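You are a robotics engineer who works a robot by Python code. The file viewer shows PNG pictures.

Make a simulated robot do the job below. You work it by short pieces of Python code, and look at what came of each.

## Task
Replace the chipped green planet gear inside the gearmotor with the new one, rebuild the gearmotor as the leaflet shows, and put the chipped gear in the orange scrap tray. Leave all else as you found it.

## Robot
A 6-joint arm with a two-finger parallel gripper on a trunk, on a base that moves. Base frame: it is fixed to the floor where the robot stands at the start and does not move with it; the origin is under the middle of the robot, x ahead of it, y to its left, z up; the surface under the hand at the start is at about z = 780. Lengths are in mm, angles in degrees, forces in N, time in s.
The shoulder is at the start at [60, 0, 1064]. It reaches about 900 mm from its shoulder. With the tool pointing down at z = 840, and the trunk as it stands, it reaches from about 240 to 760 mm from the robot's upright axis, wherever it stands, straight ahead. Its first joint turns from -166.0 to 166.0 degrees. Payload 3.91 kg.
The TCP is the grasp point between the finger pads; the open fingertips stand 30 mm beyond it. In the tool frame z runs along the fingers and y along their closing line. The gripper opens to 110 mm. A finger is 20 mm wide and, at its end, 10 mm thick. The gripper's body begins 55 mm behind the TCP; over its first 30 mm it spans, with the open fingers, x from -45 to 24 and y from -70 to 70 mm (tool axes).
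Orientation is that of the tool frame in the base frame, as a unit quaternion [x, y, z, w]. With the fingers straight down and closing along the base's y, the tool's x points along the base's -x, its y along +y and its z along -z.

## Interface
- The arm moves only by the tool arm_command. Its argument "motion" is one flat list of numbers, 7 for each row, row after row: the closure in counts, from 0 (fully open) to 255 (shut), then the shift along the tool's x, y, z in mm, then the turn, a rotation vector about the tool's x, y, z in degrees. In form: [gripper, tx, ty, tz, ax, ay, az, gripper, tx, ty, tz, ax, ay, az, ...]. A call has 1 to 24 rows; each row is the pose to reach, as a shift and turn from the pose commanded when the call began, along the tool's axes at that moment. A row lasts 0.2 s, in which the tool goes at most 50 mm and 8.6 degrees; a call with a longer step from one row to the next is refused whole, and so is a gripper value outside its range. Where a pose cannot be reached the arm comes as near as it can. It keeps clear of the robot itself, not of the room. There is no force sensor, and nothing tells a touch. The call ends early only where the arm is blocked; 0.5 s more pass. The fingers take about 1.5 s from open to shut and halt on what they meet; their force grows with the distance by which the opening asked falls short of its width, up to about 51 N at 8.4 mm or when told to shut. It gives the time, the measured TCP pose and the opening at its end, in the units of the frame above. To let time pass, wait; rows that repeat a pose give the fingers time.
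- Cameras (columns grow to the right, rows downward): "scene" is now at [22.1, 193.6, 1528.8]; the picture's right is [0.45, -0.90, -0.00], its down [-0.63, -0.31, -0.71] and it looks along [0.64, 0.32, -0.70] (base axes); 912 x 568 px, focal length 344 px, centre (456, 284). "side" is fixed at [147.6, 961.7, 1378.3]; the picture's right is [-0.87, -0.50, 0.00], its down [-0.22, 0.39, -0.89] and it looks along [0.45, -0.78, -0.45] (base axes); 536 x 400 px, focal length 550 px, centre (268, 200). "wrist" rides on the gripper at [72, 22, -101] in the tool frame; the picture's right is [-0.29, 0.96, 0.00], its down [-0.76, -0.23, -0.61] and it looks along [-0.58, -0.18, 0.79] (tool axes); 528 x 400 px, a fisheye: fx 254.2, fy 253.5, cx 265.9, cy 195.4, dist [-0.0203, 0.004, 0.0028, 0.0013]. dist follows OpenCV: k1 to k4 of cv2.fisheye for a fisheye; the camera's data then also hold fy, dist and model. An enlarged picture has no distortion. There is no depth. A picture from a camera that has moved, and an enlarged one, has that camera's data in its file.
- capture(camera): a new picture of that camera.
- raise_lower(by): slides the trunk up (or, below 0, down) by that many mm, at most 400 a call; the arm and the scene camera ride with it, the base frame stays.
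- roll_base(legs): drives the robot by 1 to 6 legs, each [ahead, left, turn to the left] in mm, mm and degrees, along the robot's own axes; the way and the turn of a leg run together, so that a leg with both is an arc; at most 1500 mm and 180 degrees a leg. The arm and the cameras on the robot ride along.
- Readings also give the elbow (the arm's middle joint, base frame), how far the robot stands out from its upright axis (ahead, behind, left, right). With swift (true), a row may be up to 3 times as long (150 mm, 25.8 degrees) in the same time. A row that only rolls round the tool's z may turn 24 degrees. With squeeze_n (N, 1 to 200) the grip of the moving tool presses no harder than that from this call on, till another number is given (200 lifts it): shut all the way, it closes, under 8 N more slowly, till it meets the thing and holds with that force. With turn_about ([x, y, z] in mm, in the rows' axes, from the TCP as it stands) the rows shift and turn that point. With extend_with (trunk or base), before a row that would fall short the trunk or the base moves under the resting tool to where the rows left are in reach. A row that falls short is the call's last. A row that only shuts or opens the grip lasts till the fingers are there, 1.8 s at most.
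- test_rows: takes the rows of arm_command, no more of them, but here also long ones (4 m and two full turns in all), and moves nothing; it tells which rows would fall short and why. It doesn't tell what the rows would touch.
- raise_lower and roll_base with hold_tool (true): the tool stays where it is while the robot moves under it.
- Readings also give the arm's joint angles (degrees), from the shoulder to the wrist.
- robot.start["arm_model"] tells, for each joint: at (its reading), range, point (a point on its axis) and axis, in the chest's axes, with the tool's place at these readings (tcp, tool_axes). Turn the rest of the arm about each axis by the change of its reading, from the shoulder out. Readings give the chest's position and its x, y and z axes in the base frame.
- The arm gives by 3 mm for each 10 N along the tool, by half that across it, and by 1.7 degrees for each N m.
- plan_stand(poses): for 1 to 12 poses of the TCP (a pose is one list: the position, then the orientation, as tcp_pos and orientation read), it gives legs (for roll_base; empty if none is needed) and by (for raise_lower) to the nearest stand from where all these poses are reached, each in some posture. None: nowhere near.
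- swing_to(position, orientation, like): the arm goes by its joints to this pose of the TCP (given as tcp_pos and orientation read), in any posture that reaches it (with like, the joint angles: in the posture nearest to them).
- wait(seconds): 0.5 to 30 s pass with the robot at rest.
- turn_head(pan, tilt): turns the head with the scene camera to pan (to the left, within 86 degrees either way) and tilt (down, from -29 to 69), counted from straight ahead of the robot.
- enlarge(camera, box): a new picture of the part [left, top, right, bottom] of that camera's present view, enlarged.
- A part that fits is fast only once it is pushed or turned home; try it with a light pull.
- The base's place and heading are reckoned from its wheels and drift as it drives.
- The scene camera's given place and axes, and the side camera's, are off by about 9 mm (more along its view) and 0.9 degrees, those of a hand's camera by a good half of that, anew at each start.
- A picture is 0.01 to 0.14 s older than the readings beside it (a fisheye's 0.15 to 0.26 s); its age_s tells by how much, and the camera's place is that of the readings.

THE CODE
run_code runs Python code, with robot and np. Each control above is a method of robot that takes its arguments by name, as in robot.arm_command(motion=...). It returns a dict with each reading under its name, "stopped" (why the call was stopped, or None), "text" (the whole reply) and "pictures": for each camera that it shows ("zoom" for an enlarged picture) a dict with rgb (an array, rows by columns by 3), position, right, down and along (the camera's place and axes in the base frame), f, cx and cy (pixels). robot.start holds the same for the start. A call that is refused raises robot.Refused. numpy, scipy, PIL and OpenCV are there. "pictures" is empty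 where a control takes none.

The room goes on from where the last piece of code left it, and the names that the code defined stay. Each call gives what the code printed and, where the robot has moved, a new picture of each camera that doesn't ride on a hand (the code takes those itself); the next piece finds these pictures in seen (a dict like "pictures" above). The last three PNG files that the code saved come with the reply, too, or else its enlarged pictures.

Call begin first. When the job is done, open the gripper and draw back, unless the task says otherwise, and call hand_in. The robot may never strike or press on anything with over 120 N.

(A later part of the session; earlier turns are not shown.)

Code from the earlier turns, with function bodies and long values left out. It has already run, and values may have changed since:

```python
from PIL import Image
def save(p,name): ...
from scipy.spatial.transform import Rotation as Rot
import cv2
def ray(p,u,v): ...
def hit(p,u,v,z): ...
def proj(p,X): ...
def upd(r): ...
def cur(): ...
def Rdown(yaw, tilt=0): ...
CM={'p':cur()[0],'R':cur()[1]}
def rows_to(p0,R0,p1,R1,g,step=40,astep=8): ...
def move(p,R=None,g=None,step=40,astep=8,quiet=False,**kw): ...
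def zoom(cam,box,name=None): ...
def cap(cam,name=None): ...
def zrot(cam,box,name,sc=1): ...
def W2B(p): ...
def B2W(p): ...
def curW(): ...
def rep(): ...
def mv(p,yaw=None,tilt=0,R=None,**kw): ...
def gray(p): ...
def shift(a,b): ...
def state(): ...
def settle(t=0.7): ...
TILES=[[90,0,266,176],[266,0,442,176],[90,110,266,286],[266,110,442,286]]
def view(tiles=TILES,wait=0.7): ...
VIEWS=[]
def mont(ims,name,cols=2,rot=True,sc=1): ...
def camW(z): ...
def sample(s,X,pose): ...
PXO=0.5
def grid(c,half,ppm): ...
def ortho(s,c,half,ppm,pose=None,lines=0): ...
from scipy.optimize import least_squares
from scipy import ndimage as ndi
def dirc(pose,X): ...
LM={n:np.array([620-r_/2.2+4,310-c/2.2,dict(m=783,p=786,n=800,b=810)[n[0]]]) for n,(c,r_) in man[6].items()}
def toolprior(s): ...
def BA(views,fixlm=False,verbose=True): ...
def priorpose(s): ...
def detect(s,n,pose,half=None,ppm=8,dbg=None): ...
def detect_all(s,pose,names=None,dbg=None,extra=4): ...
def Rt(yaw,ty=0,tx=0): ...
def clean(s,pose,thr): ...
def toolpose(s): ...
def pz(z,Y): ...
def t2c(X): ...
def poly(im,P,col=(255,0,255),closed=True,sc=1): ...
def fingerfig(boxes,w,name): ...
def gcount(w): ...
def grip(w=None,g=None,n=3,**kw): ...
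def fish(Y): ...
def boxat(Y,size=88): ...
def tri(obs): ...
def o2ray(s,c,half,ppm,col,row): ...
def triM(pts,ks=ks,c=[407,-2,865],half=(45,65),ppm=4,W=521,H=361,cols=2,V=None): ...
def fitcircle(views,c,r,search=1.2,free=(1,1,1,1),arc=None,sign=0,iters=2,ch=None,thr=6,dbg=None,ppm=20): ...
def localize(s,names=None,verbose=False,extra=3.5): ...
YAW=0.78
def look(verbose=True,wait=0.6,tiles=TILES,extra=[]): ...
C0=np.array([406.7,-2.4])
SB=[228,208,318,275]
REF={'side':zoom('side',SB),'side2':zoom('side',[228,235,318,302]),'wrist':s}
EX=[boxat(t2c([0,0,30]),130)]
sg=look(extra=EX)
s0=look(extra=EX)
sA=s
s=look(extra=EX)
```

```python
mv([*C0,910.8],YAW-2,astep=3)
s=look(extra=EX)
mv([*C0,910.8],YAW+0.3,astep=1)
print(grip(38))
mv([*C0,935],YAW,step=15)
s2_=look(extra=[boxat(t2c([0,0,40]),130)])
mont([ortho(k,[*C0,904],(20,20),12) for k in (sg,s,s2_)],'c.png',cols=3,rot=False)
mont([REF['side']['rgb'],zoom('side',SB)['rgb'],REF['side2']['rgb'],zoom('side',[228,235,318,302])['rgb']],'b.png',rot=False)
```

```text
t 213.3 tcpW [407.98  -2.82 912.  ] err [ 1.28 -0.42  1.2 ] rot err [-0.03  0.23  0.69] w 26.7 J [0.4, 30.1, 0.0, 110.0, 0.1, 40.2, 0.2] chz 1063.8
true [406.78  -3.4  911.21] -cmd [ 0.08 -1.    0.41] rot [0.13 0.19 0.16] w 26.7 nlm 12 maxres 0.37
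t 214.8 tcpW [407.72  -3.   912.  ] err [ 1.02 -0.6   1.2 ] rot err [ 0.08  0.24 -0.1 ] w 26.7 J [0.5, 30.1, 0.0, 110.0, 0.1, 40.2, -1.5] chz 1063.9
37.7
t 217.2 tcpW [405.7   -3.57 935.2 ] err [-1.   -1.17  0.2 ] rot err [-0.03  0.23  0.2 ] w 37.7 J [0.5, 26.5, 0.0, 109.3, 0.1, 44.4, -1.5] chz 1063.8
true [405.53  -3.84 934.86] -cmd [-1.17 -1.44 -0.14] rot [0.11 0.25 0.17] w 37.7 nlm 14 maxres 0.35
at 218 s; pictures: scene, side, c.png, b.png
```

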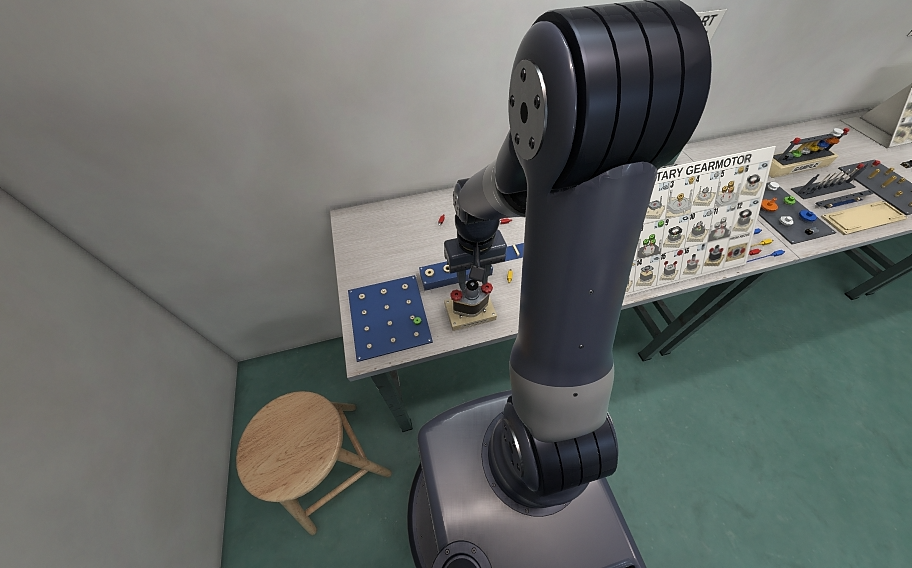

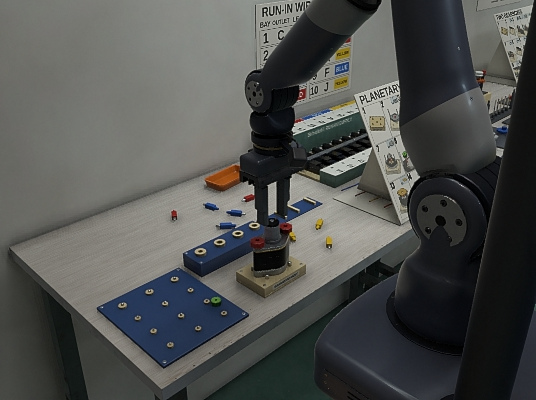

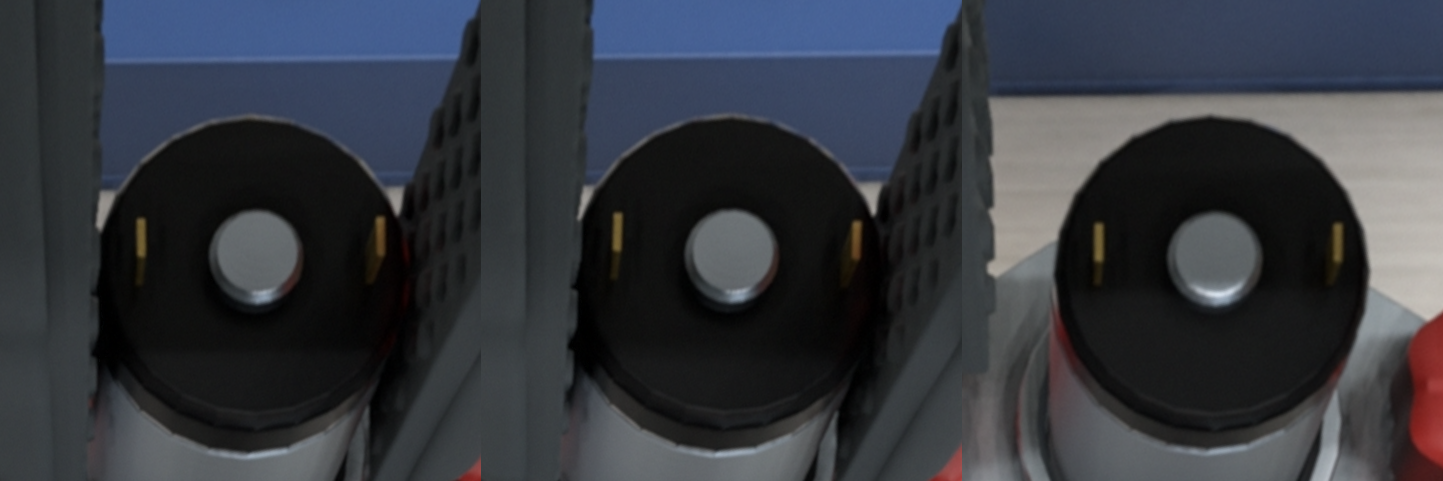

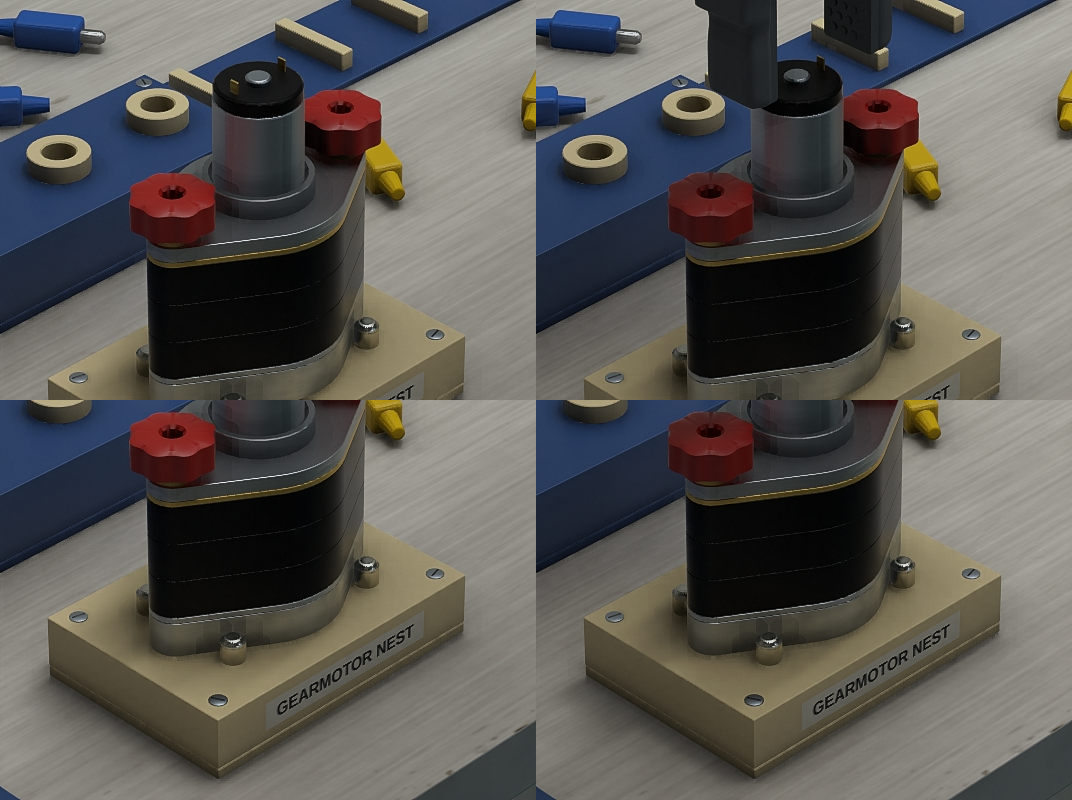

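```python
mv([*C0,960],YAW,quiet=True);mv([470,-20,960],0,quiet=True)
sT=look(extra=[boxat(dirc(priorpose({**state(),'z':[zoom('wrist',TILES[0])]}),[*C0,870]),130)])
zs=[zoom('side',b) for b in ([228,235,318,302],[150,275,240,342],[100,300,190,367],[100,260,190,327],[175,225,265,292],[228,208,318,275])]
def pix2dir(z,u,v):
    d=np.array([(u+PXO-z['cx'])/z['f'],(v+PXO-z['cy'])/z['f'],1]);return d/np.linalg.norm(d)
ob={'n2':pix2dir(zs[0],78,217),'n0':pix2dir(zs[0],218,300),'n1':pix2dir(zs[0],435,174)}
for n,p in dict(p30=(147,30),p20=(242,95),p10=(338,161),p00=(440,232),p01=(287,323),p11=(185,246),p21=(90,175),p12=(21,338)).items():ob[n]=pix2dir(zs[1],*p)
R0s,t0s=camW(zs[0])
def pnp(ob,R0,t0,sr=1.0,st=10,sig=0.0002):
    def mk(e):return Rot.from_rotvec(e[:3],degrees=True)*R0,t0+e[3:]
    def f(e):return np.concatenate([e[:3]/sr,e[3:]/st]+[(dirc(mk(e),LM[n])-o)/sig for n,o in ob.items()])
    sol=least_squares(f,np.zeros(6),loss='soft_l1');print(sol.x,np.round([np.linalg.norm(dirc(mk(sol.x),LM[n])-o)*1000 for n,o in ob.items()],2));return mk(sol.x)
SP=pnp(ob,R0s,t0s)
ss={'z':zs,'pose':SP}
dbg=[];detect_all(ss,SP,dbg=dbg,extra=6);print(list(ss['obs']))
ob2={**ob,**{n:o for n,o in ss['obs'].items() if n[0]!='p'}}
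SP=pnp(ob2,R0s,t0s);ss['pose']=SP
def elev(s,c,half,ppm,lines=5):
    # vertical plane through c facing the camera
    d=np.array(c,float)-s['pose'][1];d[2]=0;d/=np.linalg.norm(d);rt=np.array([d[1],-d[0],0])
    a=np.arange(-half[0],half[0]+1e-6,1/ppm);h=np.arange(half[1],-half[1]-1e-6,-1/ppm)
    X=np.array(c,float)+a[None,:,None]*rt+h[:,None,None]*np.array([0,0,1.])
    im=sample(s,X,s['pose']).copy();im=np.clip(255*(im/255.)**0.65,0,255).astype(np.uint8)
    if lines:
        for zz in np.arange(np.ceil((c[2]-half[1])/lines)*lines,c[2]+half[1],lines):
            r=int(round((c[2]+half[1]-zz)*ppm));im[r,::5]=(0,255,255);cv2.putText(im,'%g'%zz,(2,r-2),0,0.4,(0,255,255))
        im[::5,im.shape[1]//2]=(0,255,255)
    return im
d=SP[1]-np.array([*C0,840]);d[2]=0;d/=np.linalg.norm(d);print(d)
Image.fromarray(ortho(sT,[*C0,876],(32,56),10,lines=10)).save('a.png')
```

```text
true [470.61 -20.24 960.36] -cmd [ 0.61 -0.24  0.36] rot [-0.07  0.02  0.12] w 37.7 nlm 13 maxres 0.15
[ 0.8  -0.42  0.51 -5.7  -3.1  -1.73] [0.75 0.53 0.03 0.18 0.28 0.28 0.69 0.3  0.13 0.31 0.61]
['m1', 'n1', 'n2', 'b0', 'b2', 'p00', 'p01', 'p02', 'p10', 'p11', 'p12', 'p20', 'p21', 'p22', 'p30', 'p31', 'p32']
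[ 0.9  -0.14  0.52 -3.23 -4.15  2.08] [0.59 0.39 0.1  0.79 0.71 0.55 0.77 0.33 0.12 0.07 0.47 1.03 0.97 0.94]
[-0.72  0.69  0.  ]
at 220 s; pictures: scene, side, a.png
```

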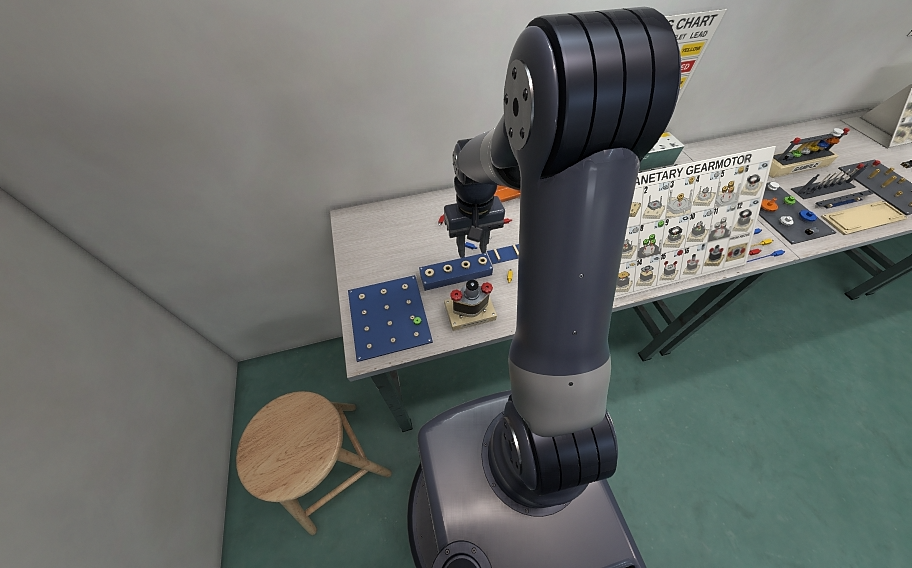

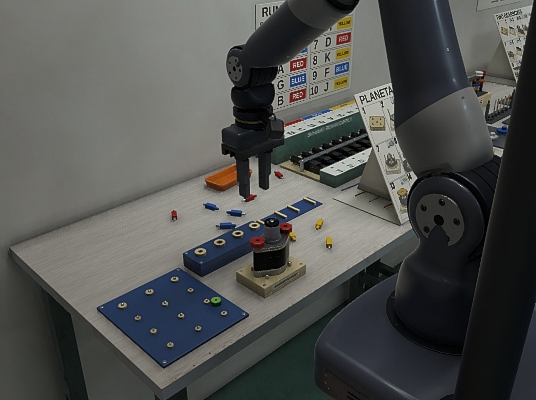

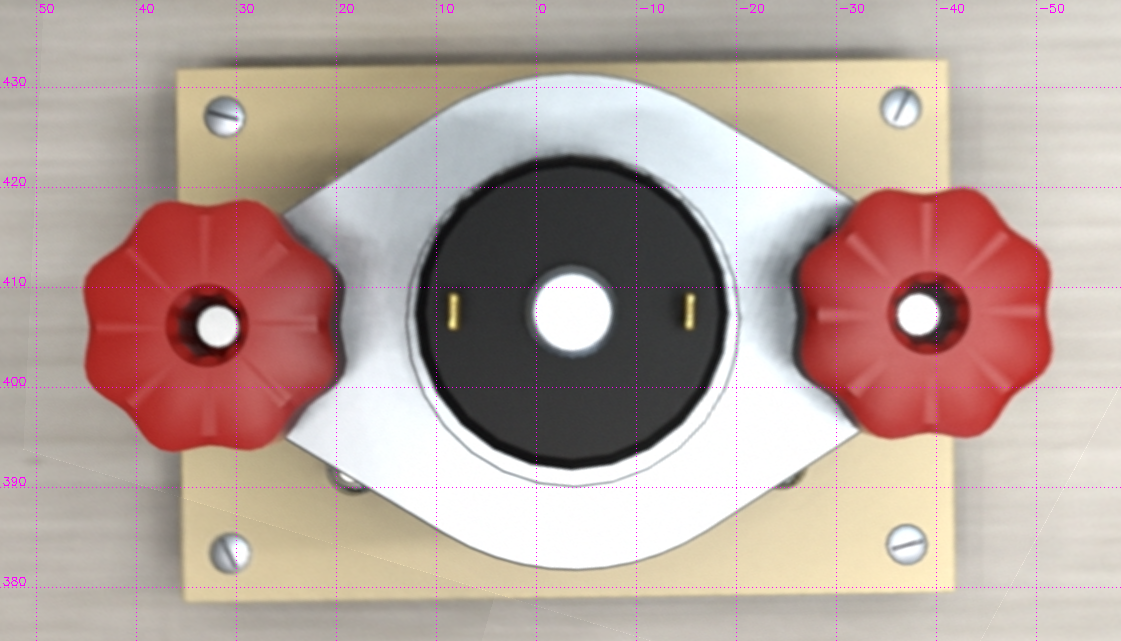

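```python
for c in [(406.15,33.0),(407.2,-39.2)]:
    print(fitcircle([sT],(*c,872.1),2.1,search=0.9,sign=-1,thr=40,free=(1,1,0,1)),fitcircle([sT],(*c,876),4.2,search=0.9,sign=1,ch=(1,0,0),thr=10,free=(1,1,0,1)))
V6=[VIEWS[k] for k in (0,2,6,10,22,9,1,5,23)]
print('cover edge',fitcircle(V6,(*C0,863),26.3,search=1.2,thr=25,arc=np.r_[np.arange(-25,26,2.),np.arange(155,206,2.)]))
print('collar',fitcircle(V6,(*C0,868),17.2,search=1.0,thr=15))
print('motor top',fitcircle(V6,(*C0,900),13.6,search=1.2,sign=1,thr=25))
SL=np.array([406.15,33.0]);SR=np.array([407.15,-39.1])
a=elev(ss,[*(SL+8*d[:2]),840],(22,48),9,lines=5);b=elev(ss,[*(SL+12.6*d[:2]),860],(22,48),9,lines=5)
mont([a,b],'a.png',rot=False)
```

```text
(array([406.16,  32.65, 872.1 ,   2.08]), 0.0025079076370913, 90) (array([406.19,  32.96, 876.  ,   4.16]), 0.008173328666915225, 90)
(array([407.39, -38.95, 872.1 ,   2.12]), 0.0020927723105388374, 90) (array([407.42, -39.24, 876.  ,   4.14]), 0.018217746793215195, 90)
cover edge (array([406.79,  -2.34, 861.48,  26.62]), 0.08841753548544418, 421)
collar (array([406.75,  -2.28, 868.2 ,  17.06]), 0.10603227759347789, 599)
motor top (array([406.78,  -2.36, 898.82,  13.59]), 0.07391062877622634, 776)
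at 220 s; pictures: a.png
```

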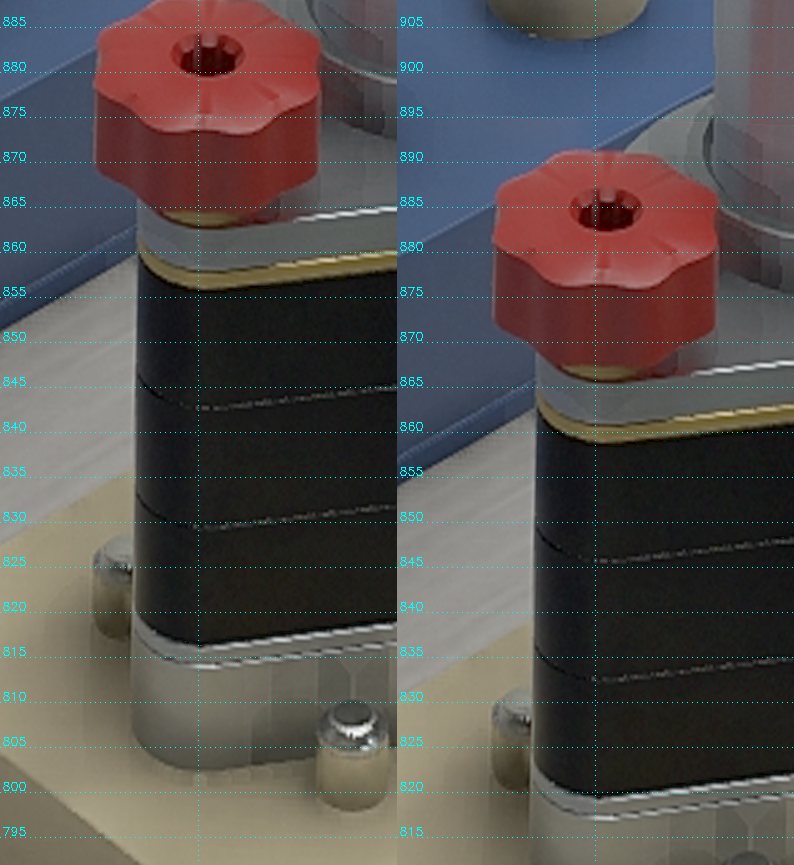

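```python
SL=np.array([406.17,32.83]);SR=np.array([407.41,-39.15])
def servo(p,yaw,tol=0.5,n=3,zt=None,R=None,extra=[],verbose=True):
    # bring the true tool position to p
    p=np.array(p,float);tol=np.array([tol,tol,zt or tol])
    for i in range(n+1):
        s=look(verbose=verbose,extra=extra);e=p-s['tp']
        if (np.abs(e)<tol).all() or i==n:break
        mv(s['cp']+np.where(np.abs(e)>tol*0.6,e,0)*0.85,yaw,R=R,quiet=True)
    return s
mv([*SL,950],-89,quiet=True);grip(34)
mv([*SL,912],-89,step=20)
s=servo([*SL,912],-89,0.6,zt=2,extra=EX)
mont([s['z'][-1]['rgb']],'a.png',cols=1,sc=1.3)
zoom('side',[218,195,308,262],'b.png')
```

```text
t 224.1 tcpW [405.05  33.24 913.1 ] err [-1.12  0.41  1.1 ] rot err [-0.16 -0.02 -0.15] w 33.7 J [-5.6, 29.8, 0.0, 110.2, -0.1, 40.0, 94.8] chz 1063.9
true [405.07  32.44 912.55] -cmd [-1.1  -0.39  0.55] rot [-0.06 -0.11 -0.08] w 33.7 nlm 7 maxres 0.09
true [406.81  32.83 912.05] -cmd [-0.29 -0.33  0.05] rot [-0.07 -0.09 -0.08] w 33.7 nlm 8 maxres 0.10
true [406.11  32.58 911.71] -cmd [-0.45 -0.59 -0.29] rot [-0.07 -0.1  -0.07] w 33.7 nlm 6 maxres 0.09
at 227 s; pictures: scene, side, a.png, b.png
```

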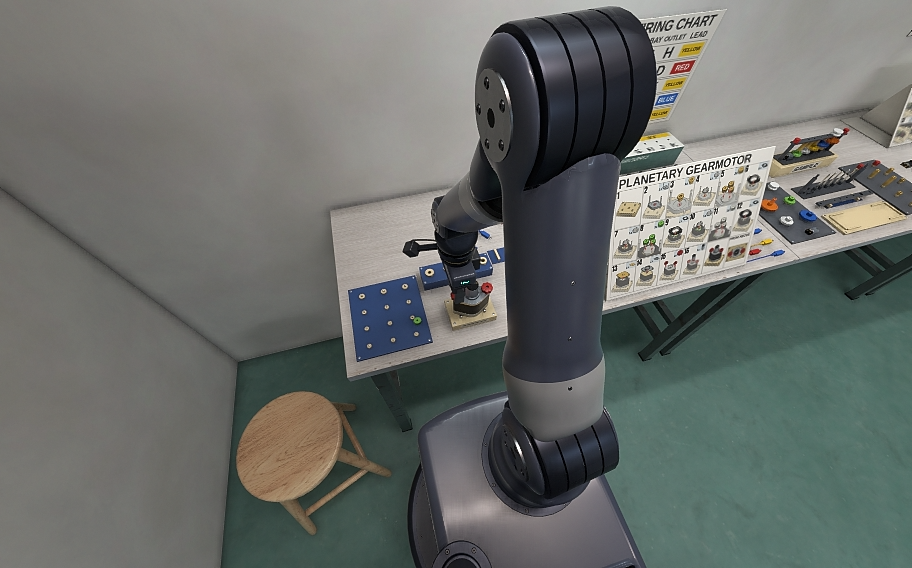

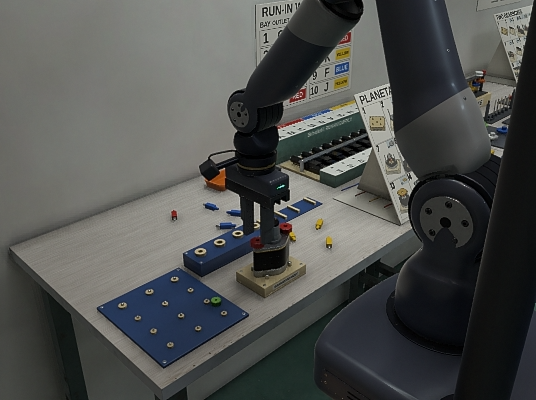

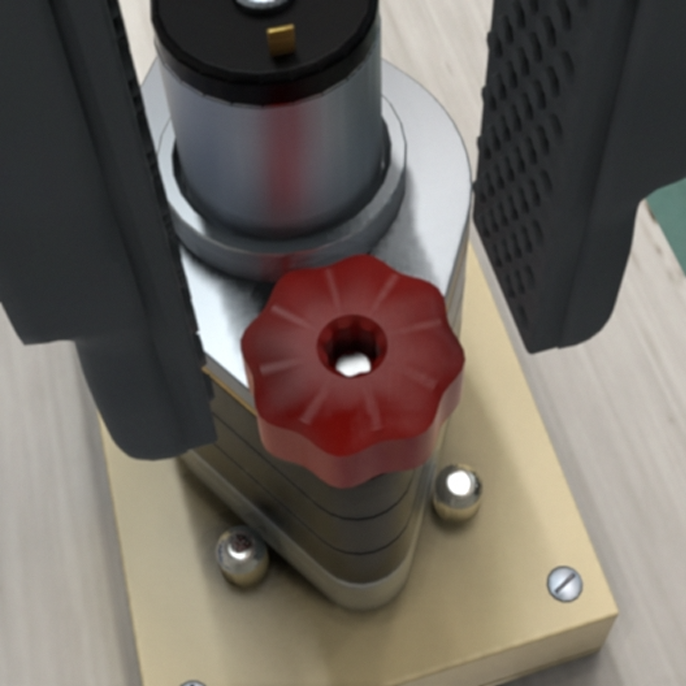

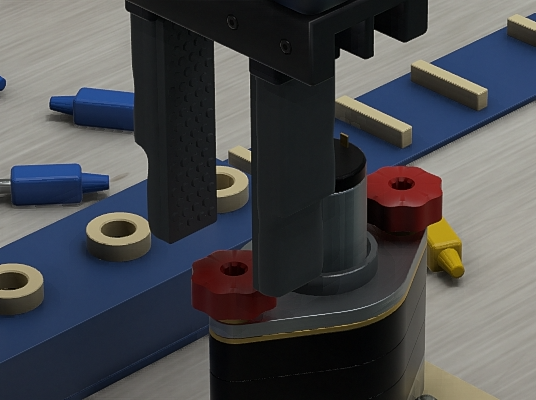

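```python
c=s['cp'].copy();c[2]=898;mv(c,-89,step=6,quiet=True)
s=servo([*SL,898],-89,0.6,zt=0.8,n=2)
print(grip(g=255,squeeze_n=30))
s0=look(extra=EX)
mv(s0['cp'],-56,astep=3)
s=look(extra=EX)
mont([s0['z'][-1]['rgb'],s['z'][-1]['rgb']],'a.png')
mont([REF['side']['rgb'],zoom('side',SB)['rgb']],'b.png',rot=False)
mont([ortho(k,[*SL,876.3],(20,20),12,lines=10) for k in (s0,s)],'c.png',cols=2,rot=False)
```

```text
true [405.65  32.9  898.07] -cmd [-0.91 -0.27  0.07] rot [-0.08 -0.07 -0.08] w 33.7 nlm 7 maxres 0.07
24.8
true [406.14  33.33 897.84] -cmd [-0.41  0.17 -0.16] rot [-0.09 -0.09  0.01] w 24.8 nlm 7 maxres 0.09
t 232.9 tcpW [405.63  34.14 898.4 ] err [-0.92  0.97  0.4 ] rot err [-0.07  0.15  0.1 ] w 24.8 J [-5.7, 32.1, 0.0, 110.3, -0.1, 37.8, 61.8] chz 1063.9
true [406.07  33.04 898.29] -cmd [-0.48 -0.13  0.29] rot [0.09 0.24 0.13] w 24.8 nlm 8 maxres 0.12
at 233 s; pictures: scene, side, a.png, b.png, c.png
```

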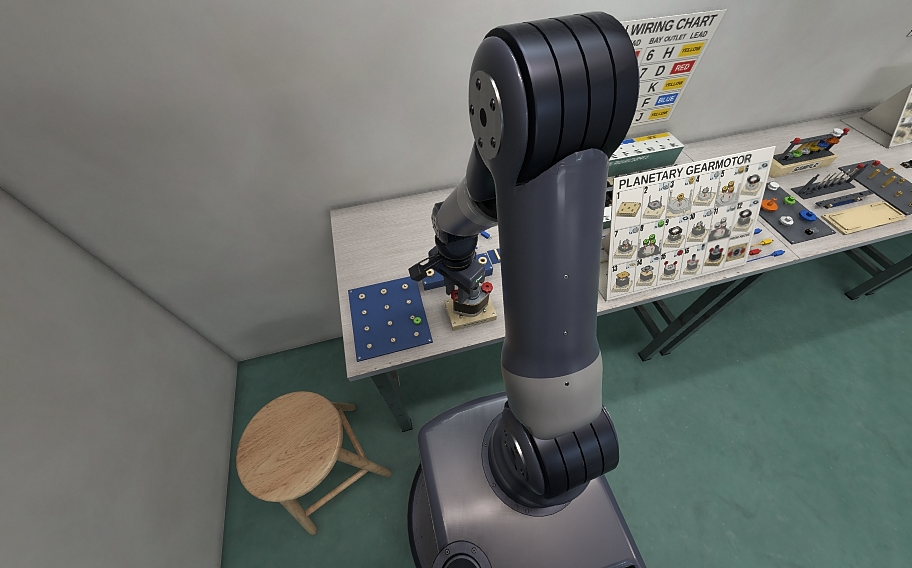

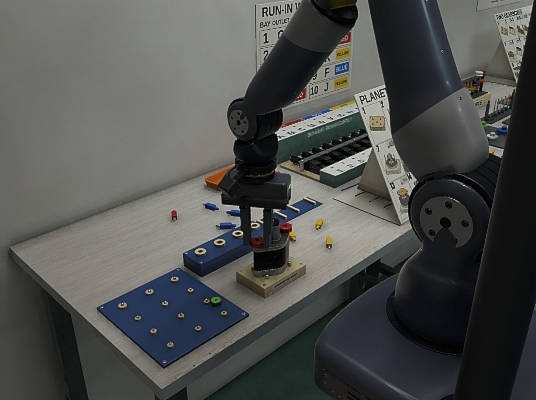

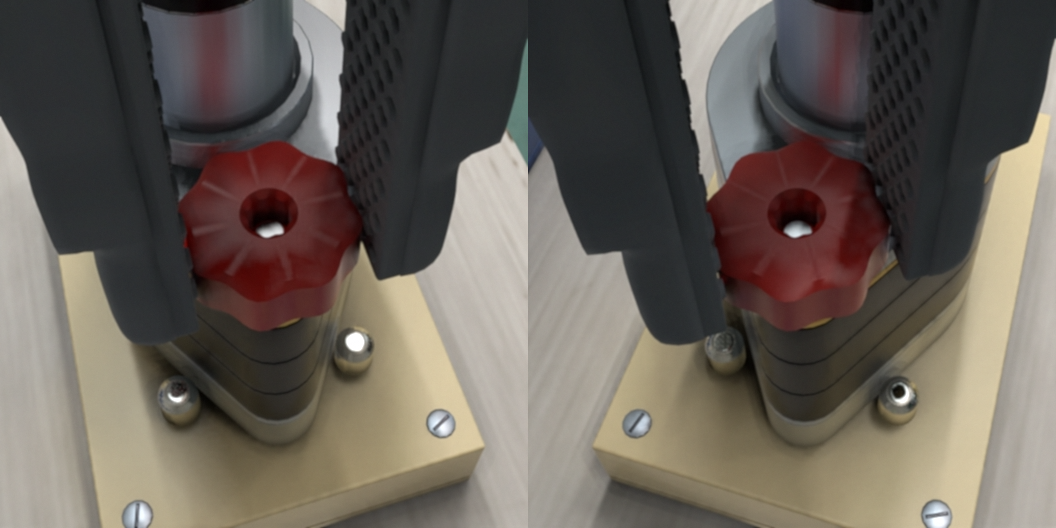

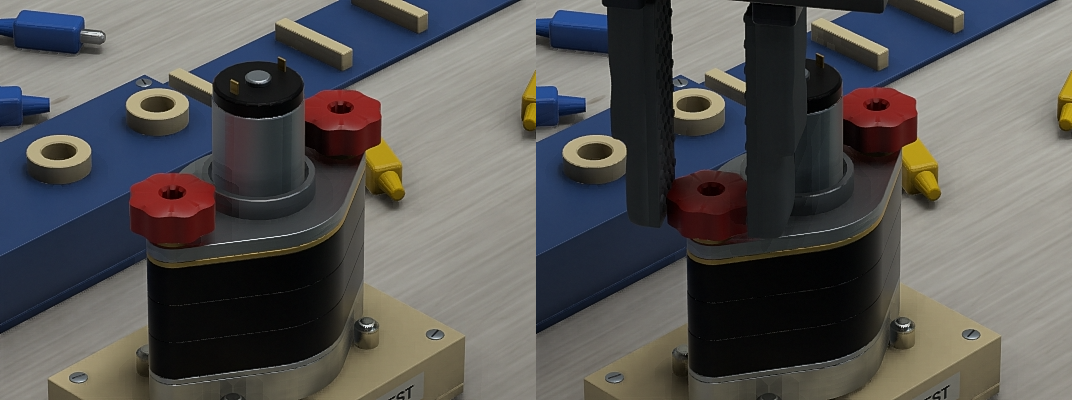

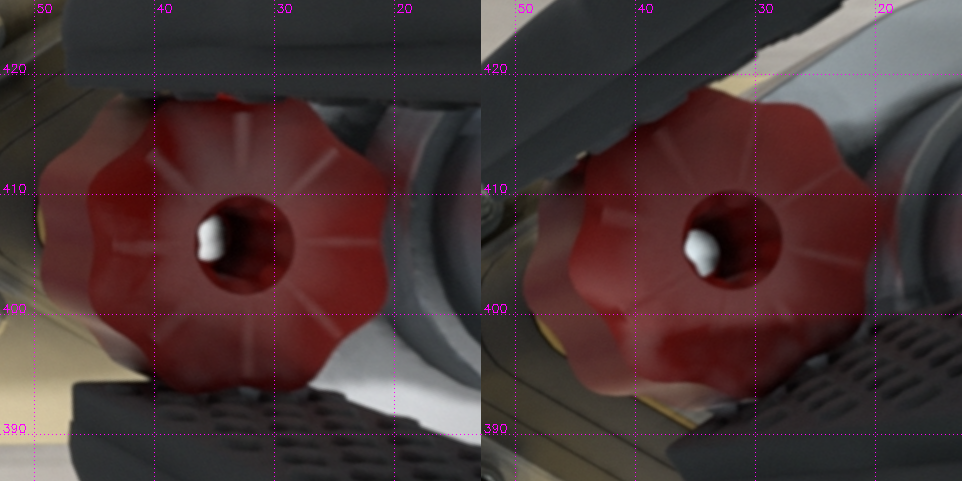

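```python
def roll(yaw,p=None,g=None,astep=8,quiet=True,**kw):
    return mv(B2W(CM['p']) if p is None else p,yaw,g=g,astep=astep,quiet=quiet,**kw)
def sideview(boxes):return {'z':[zoom('side',b) for b in boxes],'pose':SP}
def nutpose(s,sv,c,z0):
    # hole rim in wrist and side view
    try:
        a=fitcircle([s],(*c,z0),4.15,search=1.5,sign=1,ch=(1,0,0),thr=8,free=(1,1,0,0),iters=3)
        return a
    except Exception as e:return None
LOG=[]
def stroke(y0,y1,dz=0,sq=20,wopen=33):
    grip(wopen,n=1);roll(y0,astep=12);w=grip(g=255,n=1,squeeze_n=sq)
    p=B2W(CM['p'])+[0,0,dz];roll(y1,p,astep=7);return w
ims=[];ims2=[]
for i in range(2):
    w=stroke(-123.5,-56,dz=0.3)
    s=look(extra=EX);sv=sideview([SB]);print(w,nutpose(s,sv,SL,876.5))
    ims.append(s['z'][-1]['rgb']);ims2.append(elev(sv,[*SL,872],(20,18),12,lines=2))
mont(ims,'a.png');mont([elev(ss,[*SL,872],(20,18),12,lines=2)]+ims2,'b.png',rot=False,cols=3)
```

```text
true [406.25  32.53 898.32] -cmd [-0.3  -0.64  0.02] rot [ 0.27  0.27 -0.01] w 25.1 nlm 8 maxres 0.16
25.1 (array([405.54,  32.79, 876.5 ,   4.15]), 0.005004730374071897, 90)
true [406.26  32.81 898.71] -cmd [-0.3  -0.35  0.11] rot [0.1  0.23 0.15] w 25.0 nlm 8 maxres 0.17
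25.0 (array([405.65,  32.84, 876.5 ,   4.15]), 0.04706028144496788, 90)
at 246 s; pictures: scene, side, a.png, b.png
```

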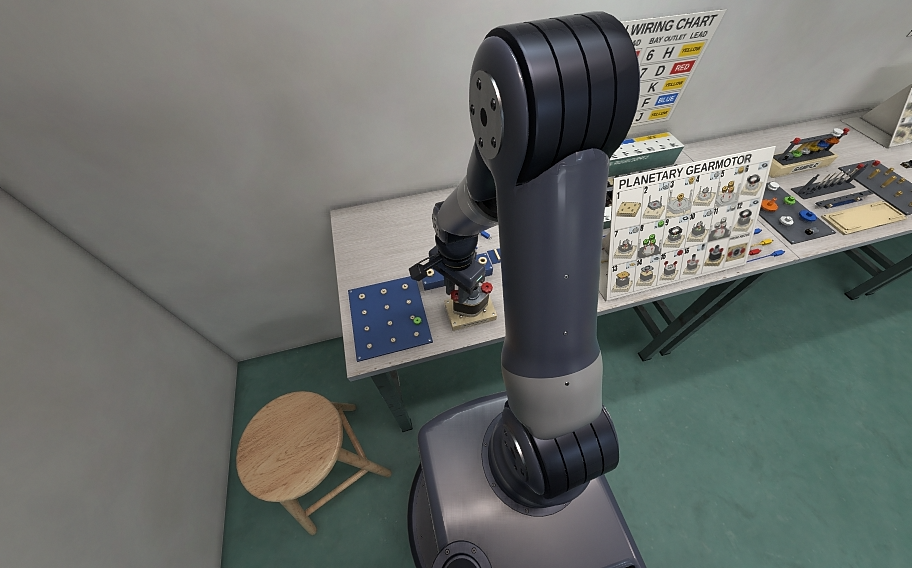

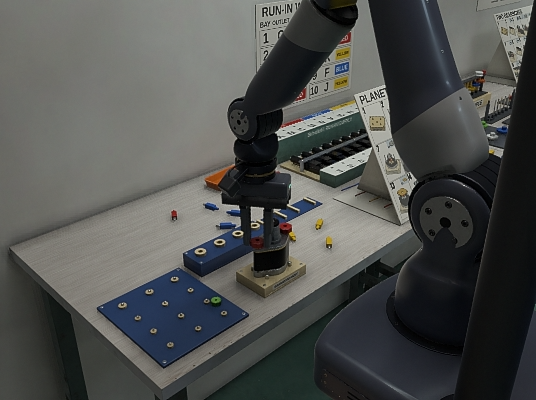

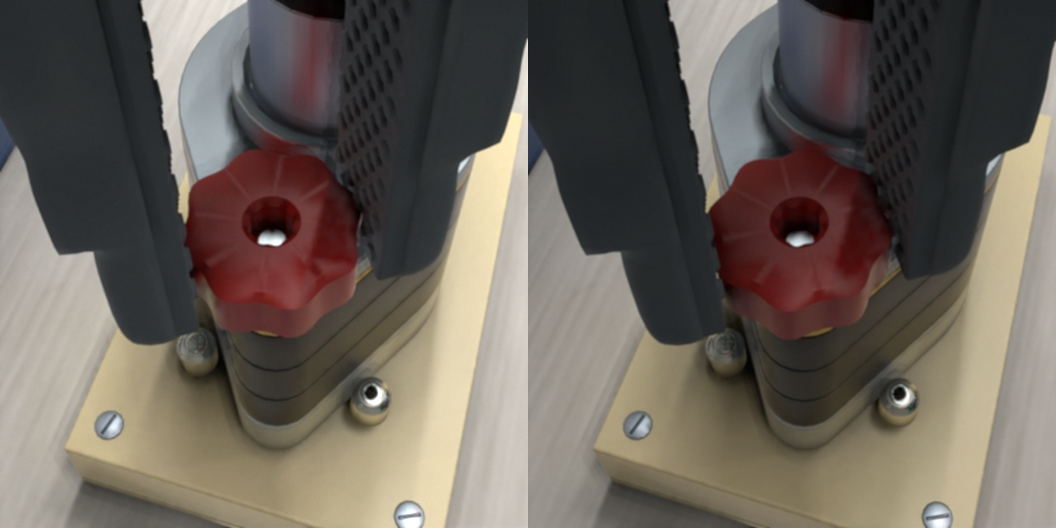

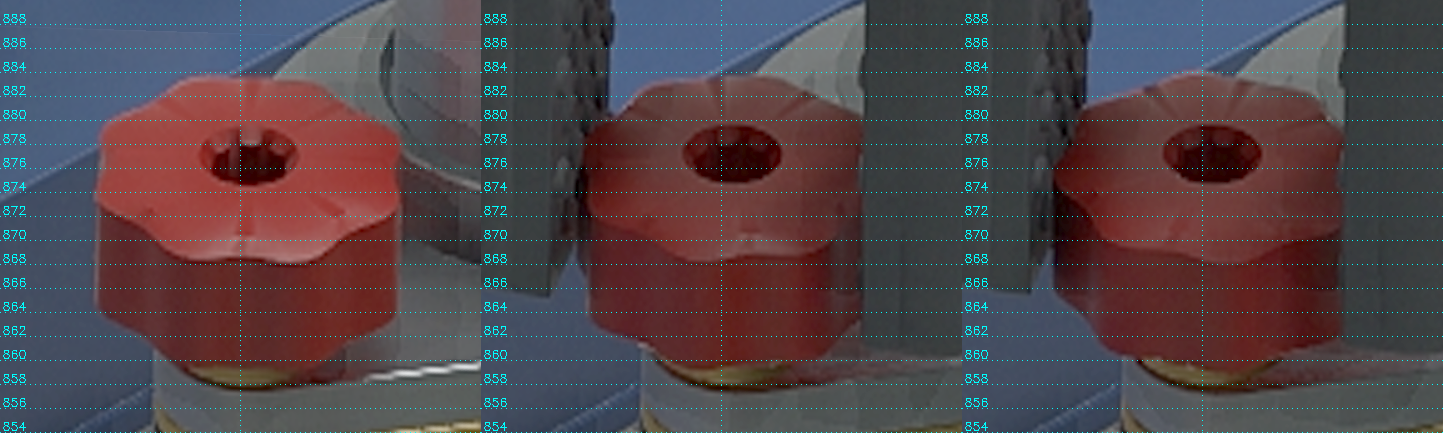

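```python
c=B2W(CM['p']);mv(c+[0,0,2.0],step=1,quiet=True)
s=look(extra=EX);sv=sideview([SB,[228,235,318,302]])
mont([ims[-1],s['z'][-1]['rgb']],'a.png');mont([ims2[-1],elev(sv,[*SL,872],(20,18),12,lines=2)],'b.png',rot=False,cols=2)
mont([REF['side2']['rgb'],sv['z'][1]['rgb']],'c.png',rot=False)
```

```text
true [406.36  32.76 899.22] -cmd [-0.19 -0.4  -1.38] rot [0.14 0.2  0.07] w 25.0 nlm 8 maxres 0.13
at 247 s; pictures: scene, side, a.png, b.png, c.png
```

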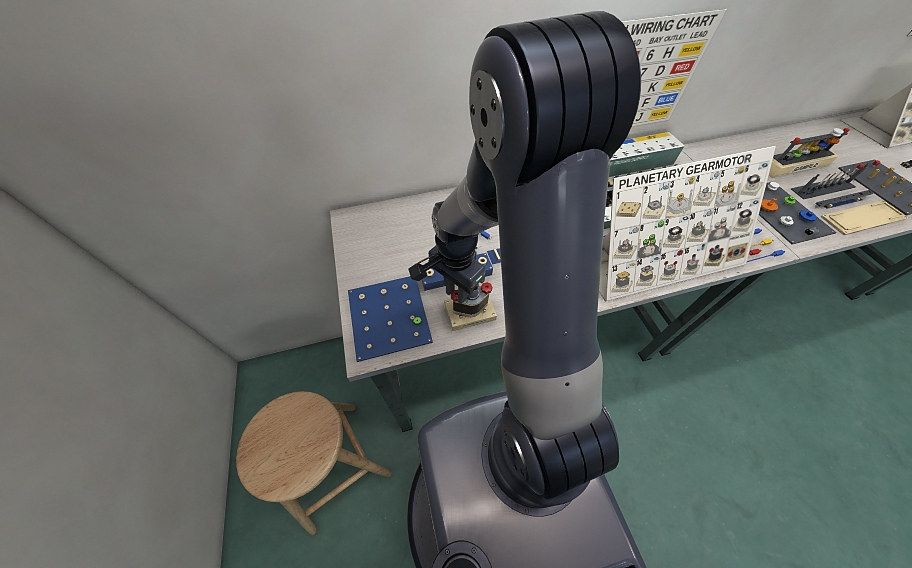

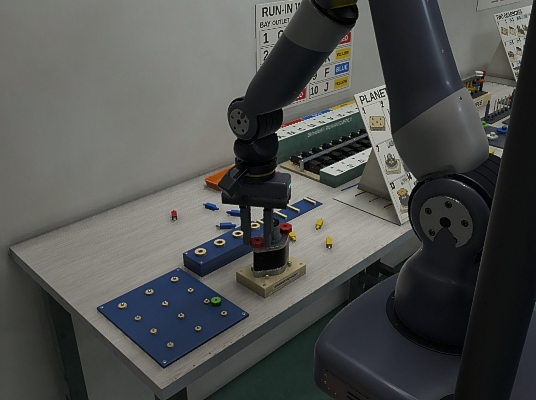

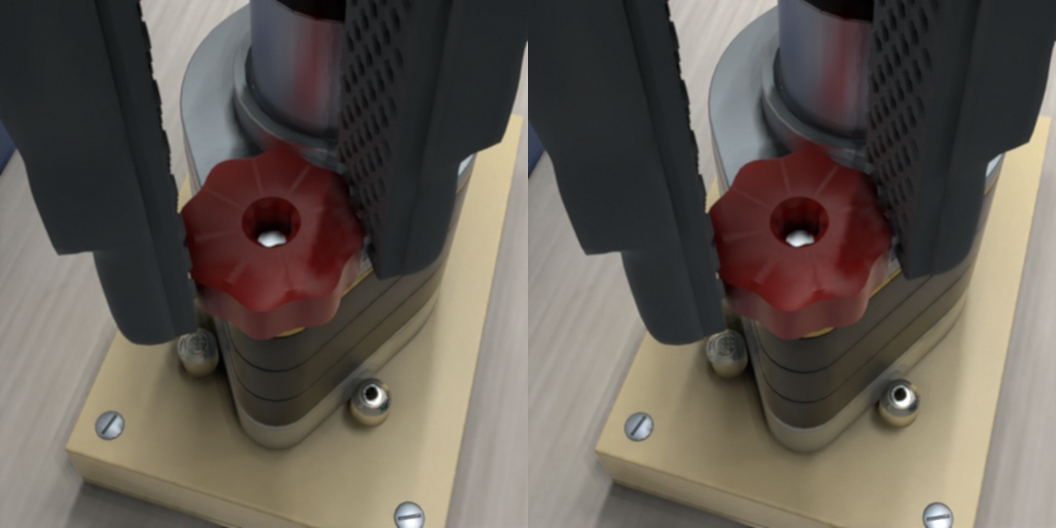

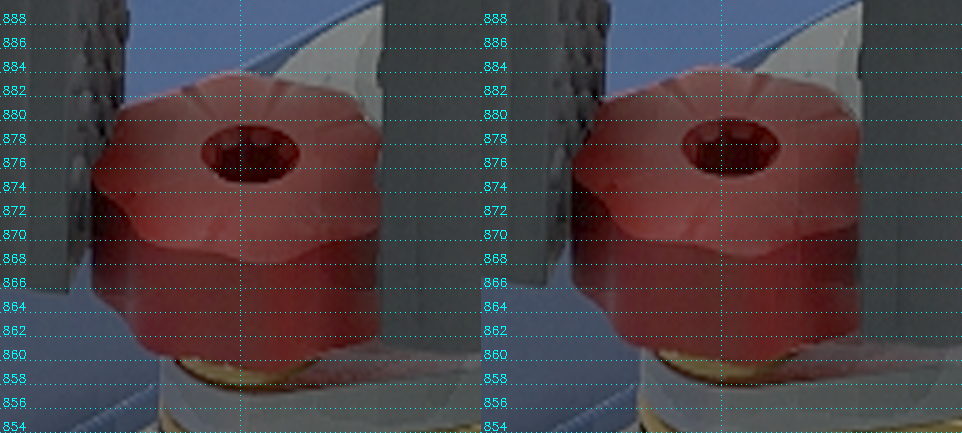

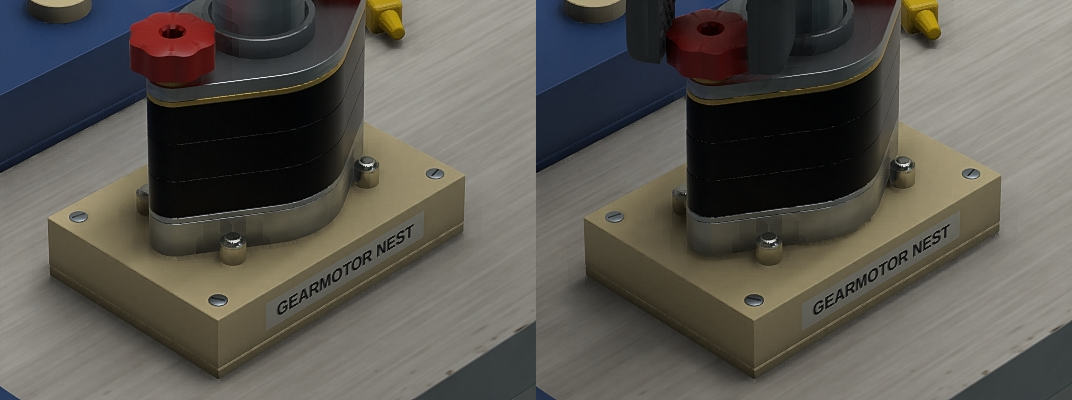

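```python
mv(c+[0,0,-0.3],step=1,quiet=True)
ims=[];ims3=[]
TURN=168
for i in range(6):
    w=stroke(-123.5,-56,dz=0.1);TURN+=67.5
    if i%2==1:
        s=look(extra=EX);sv=sideview([SB]);print(TURN,w,nutpose(s,sv,SL,876.5))
        ims.append(s['z'][-1]['rgb']);ims3.append(elev(sv,[*SL,872],(20,18),12,lines=2))
mont(ims[1:],'a.png');mont([ims2[-1]]+ims3,'b.png',rot=False,cols=2)
```

```text
true [406.34  32.79 898.53] -cmd [-0.22 -0.37  0.03] rot [ 0.15  0.16 -0.01] w 25.1 nlm 8 maxres 0.28
303.0 25.1 (array([406.03,  32.34, 876.5 ,   4.15]), 0.040888189258332375, 90)
true [406.8   33.42 898.34] -cmd [ 0.25  0.26 -0.36] rot [-0.01  0.15  0.1 ] w 25.2 nlm 8 maxres 0.11
438.0 25.2 (array([406.14,  33.35, 876.5 ,   4.15]), 0.04642749002849289, 90)
true [406.76  32.56 898.95] -cmd [ 0.21 -0.61  0.05] rot [ 0.03 -0.03  0.02] w 25.1 nlm 8 maxres 0.15
573.0 25.1 (array([406.01,  32.63, 876.5 ,   4.15]), 0.06515894828391389, 90)
at 285 s; pictures: scene, side, a.png, b.png
```

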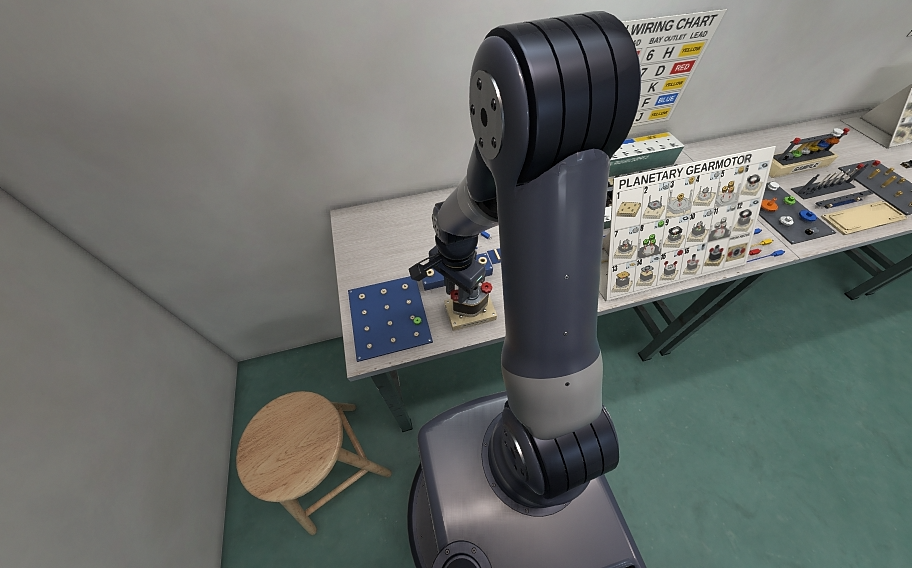

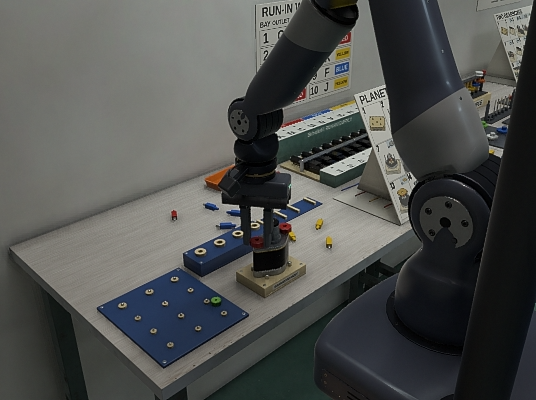

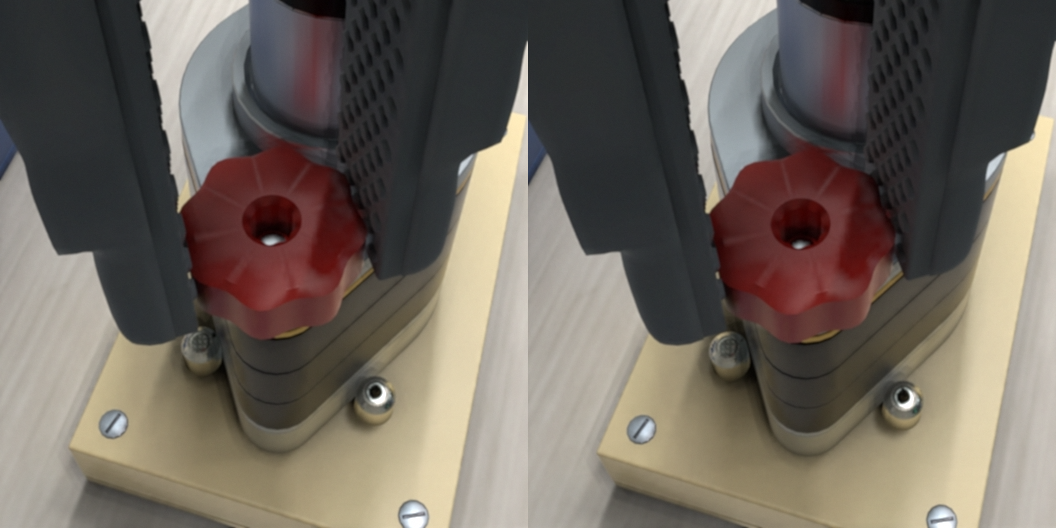

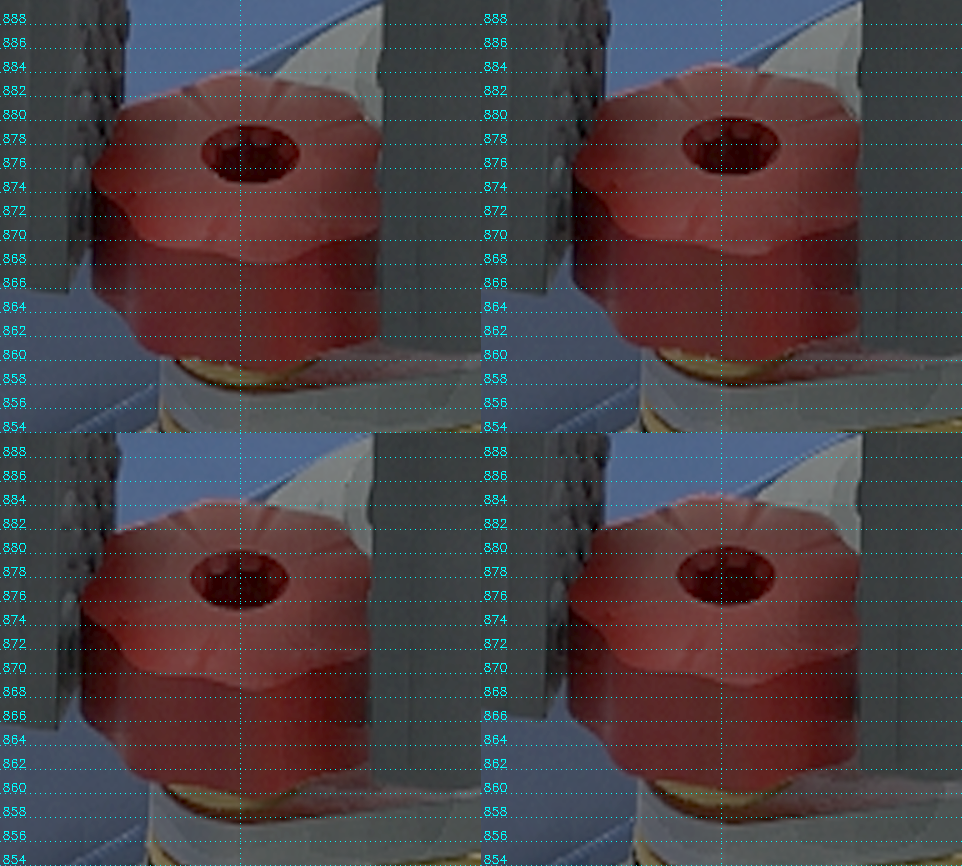

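```python
def holeside(sv,c,z0):
    half=8;ppm=8
    im=ortho(sv,[*c,z0],half,ppm).astype(float);R_=ndi.gaussian_filter(im[...,0],1.5)
    yy,xx=np.mgrid[:R_.shape[0],:R_.shape[1]];rr=np.hypot(yy-half*ppm,xx-half*ppm)/ppm
    thr=(np.percentile(R_[rr<3],30)+np.median(R_[(rr>5.5)&(rr<8)]))/2
    m=ndi.binary_fill_holes(ndi.binary_closing(R_<thr,iterations=3));lab,k=ndi.label(m);j=lab[half*ppm,half*ppm]
    if j==0:return None
    hull=cv2.convexHull(np.argwhere(lab==j)[:,::-1].astype(np.int32));Mo=cv2.moments(hull)
    return o2ray(sv,[*c,z0],half,ppm,Mo['m10']/Mo['m00'],Mo['m01']/Mo['m00']),Mo['m00']/ppm**2
def nut3d(s,sv,c,z0):
    a=nutpose(s,sv,c,z0);b=holeside(sv,c,z0+0.4)
    if a is None or b is None:return None
    return tri([(s['pose'][1],a[0][:3]-s['pose'][1]),b[0]]),b[1]
print(nut3d(s,sv,SL,877.6))
NT=[[90,0,266,176],[266,0,442,176]]
def unscrew(c,y0,y1,n,turn,every=3,zn0=876.5,pitch=0.8):
    out=[]
    for i in range(n):
        w=stroke(y0,y1,dz=pitch*abs(y1-y0)/360);turn+=abs(y1-y0)
        if i%every==every-1:
            s=look(verbose=False,extra=EX);sv=sideview([SB]);z0=zn0+pitch*turn/360;m=nut3d(s,sv,c,z0)
            print(turn,w,'exp %.1f'%z0,m,'tool',s['tp'],s['tp']-s['cp']);out.append((s,sv))
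            if m is None or abs(m[0][2]-z0)>1.2:break
    return turn,out
TURN,out=unscrew(SL,-123.5,-56,12,TURN)
mont([o[0]['z'][-1]['rgb'] for o in out[-2:]],'a.png');mont([elev(o[1],[*SL,872],(20,18),12,lines=2) for o in out],'b.png',rot=False,cols=2)
```

```text
(array([405.47,  33.36, 878.45]), 47.3515625)
775.5 25.2 exp 878.2 (array([405.31,  33.6 , 878.98]), 44.6015625) tool [406.6   32.93 899.64] [ 0.04 -0.24  0.29]
978.0 25.0 exp 878.7 (array([405.45,  33.72, 879.35]), 44.2265625) tool [406.81  33.03 899.35] [ 0.26 -0.13 -0.45]
1180.5 25.0 exp 879.1 (array([405.87,  33.28, 879.98]), 42.78125) tool [407.1   32.81 899.72] [ 0.55 -0.36 -0.53]
1383.0 24.9 exp 879.6 (array([405.67,  33.28, 880.86]), 46.59375) tool [406.61  32.89 899.7 ] [ 0.06 -0.27 -1.  ]
at 357 s; pictures: scene, side, a.png, b.png
```

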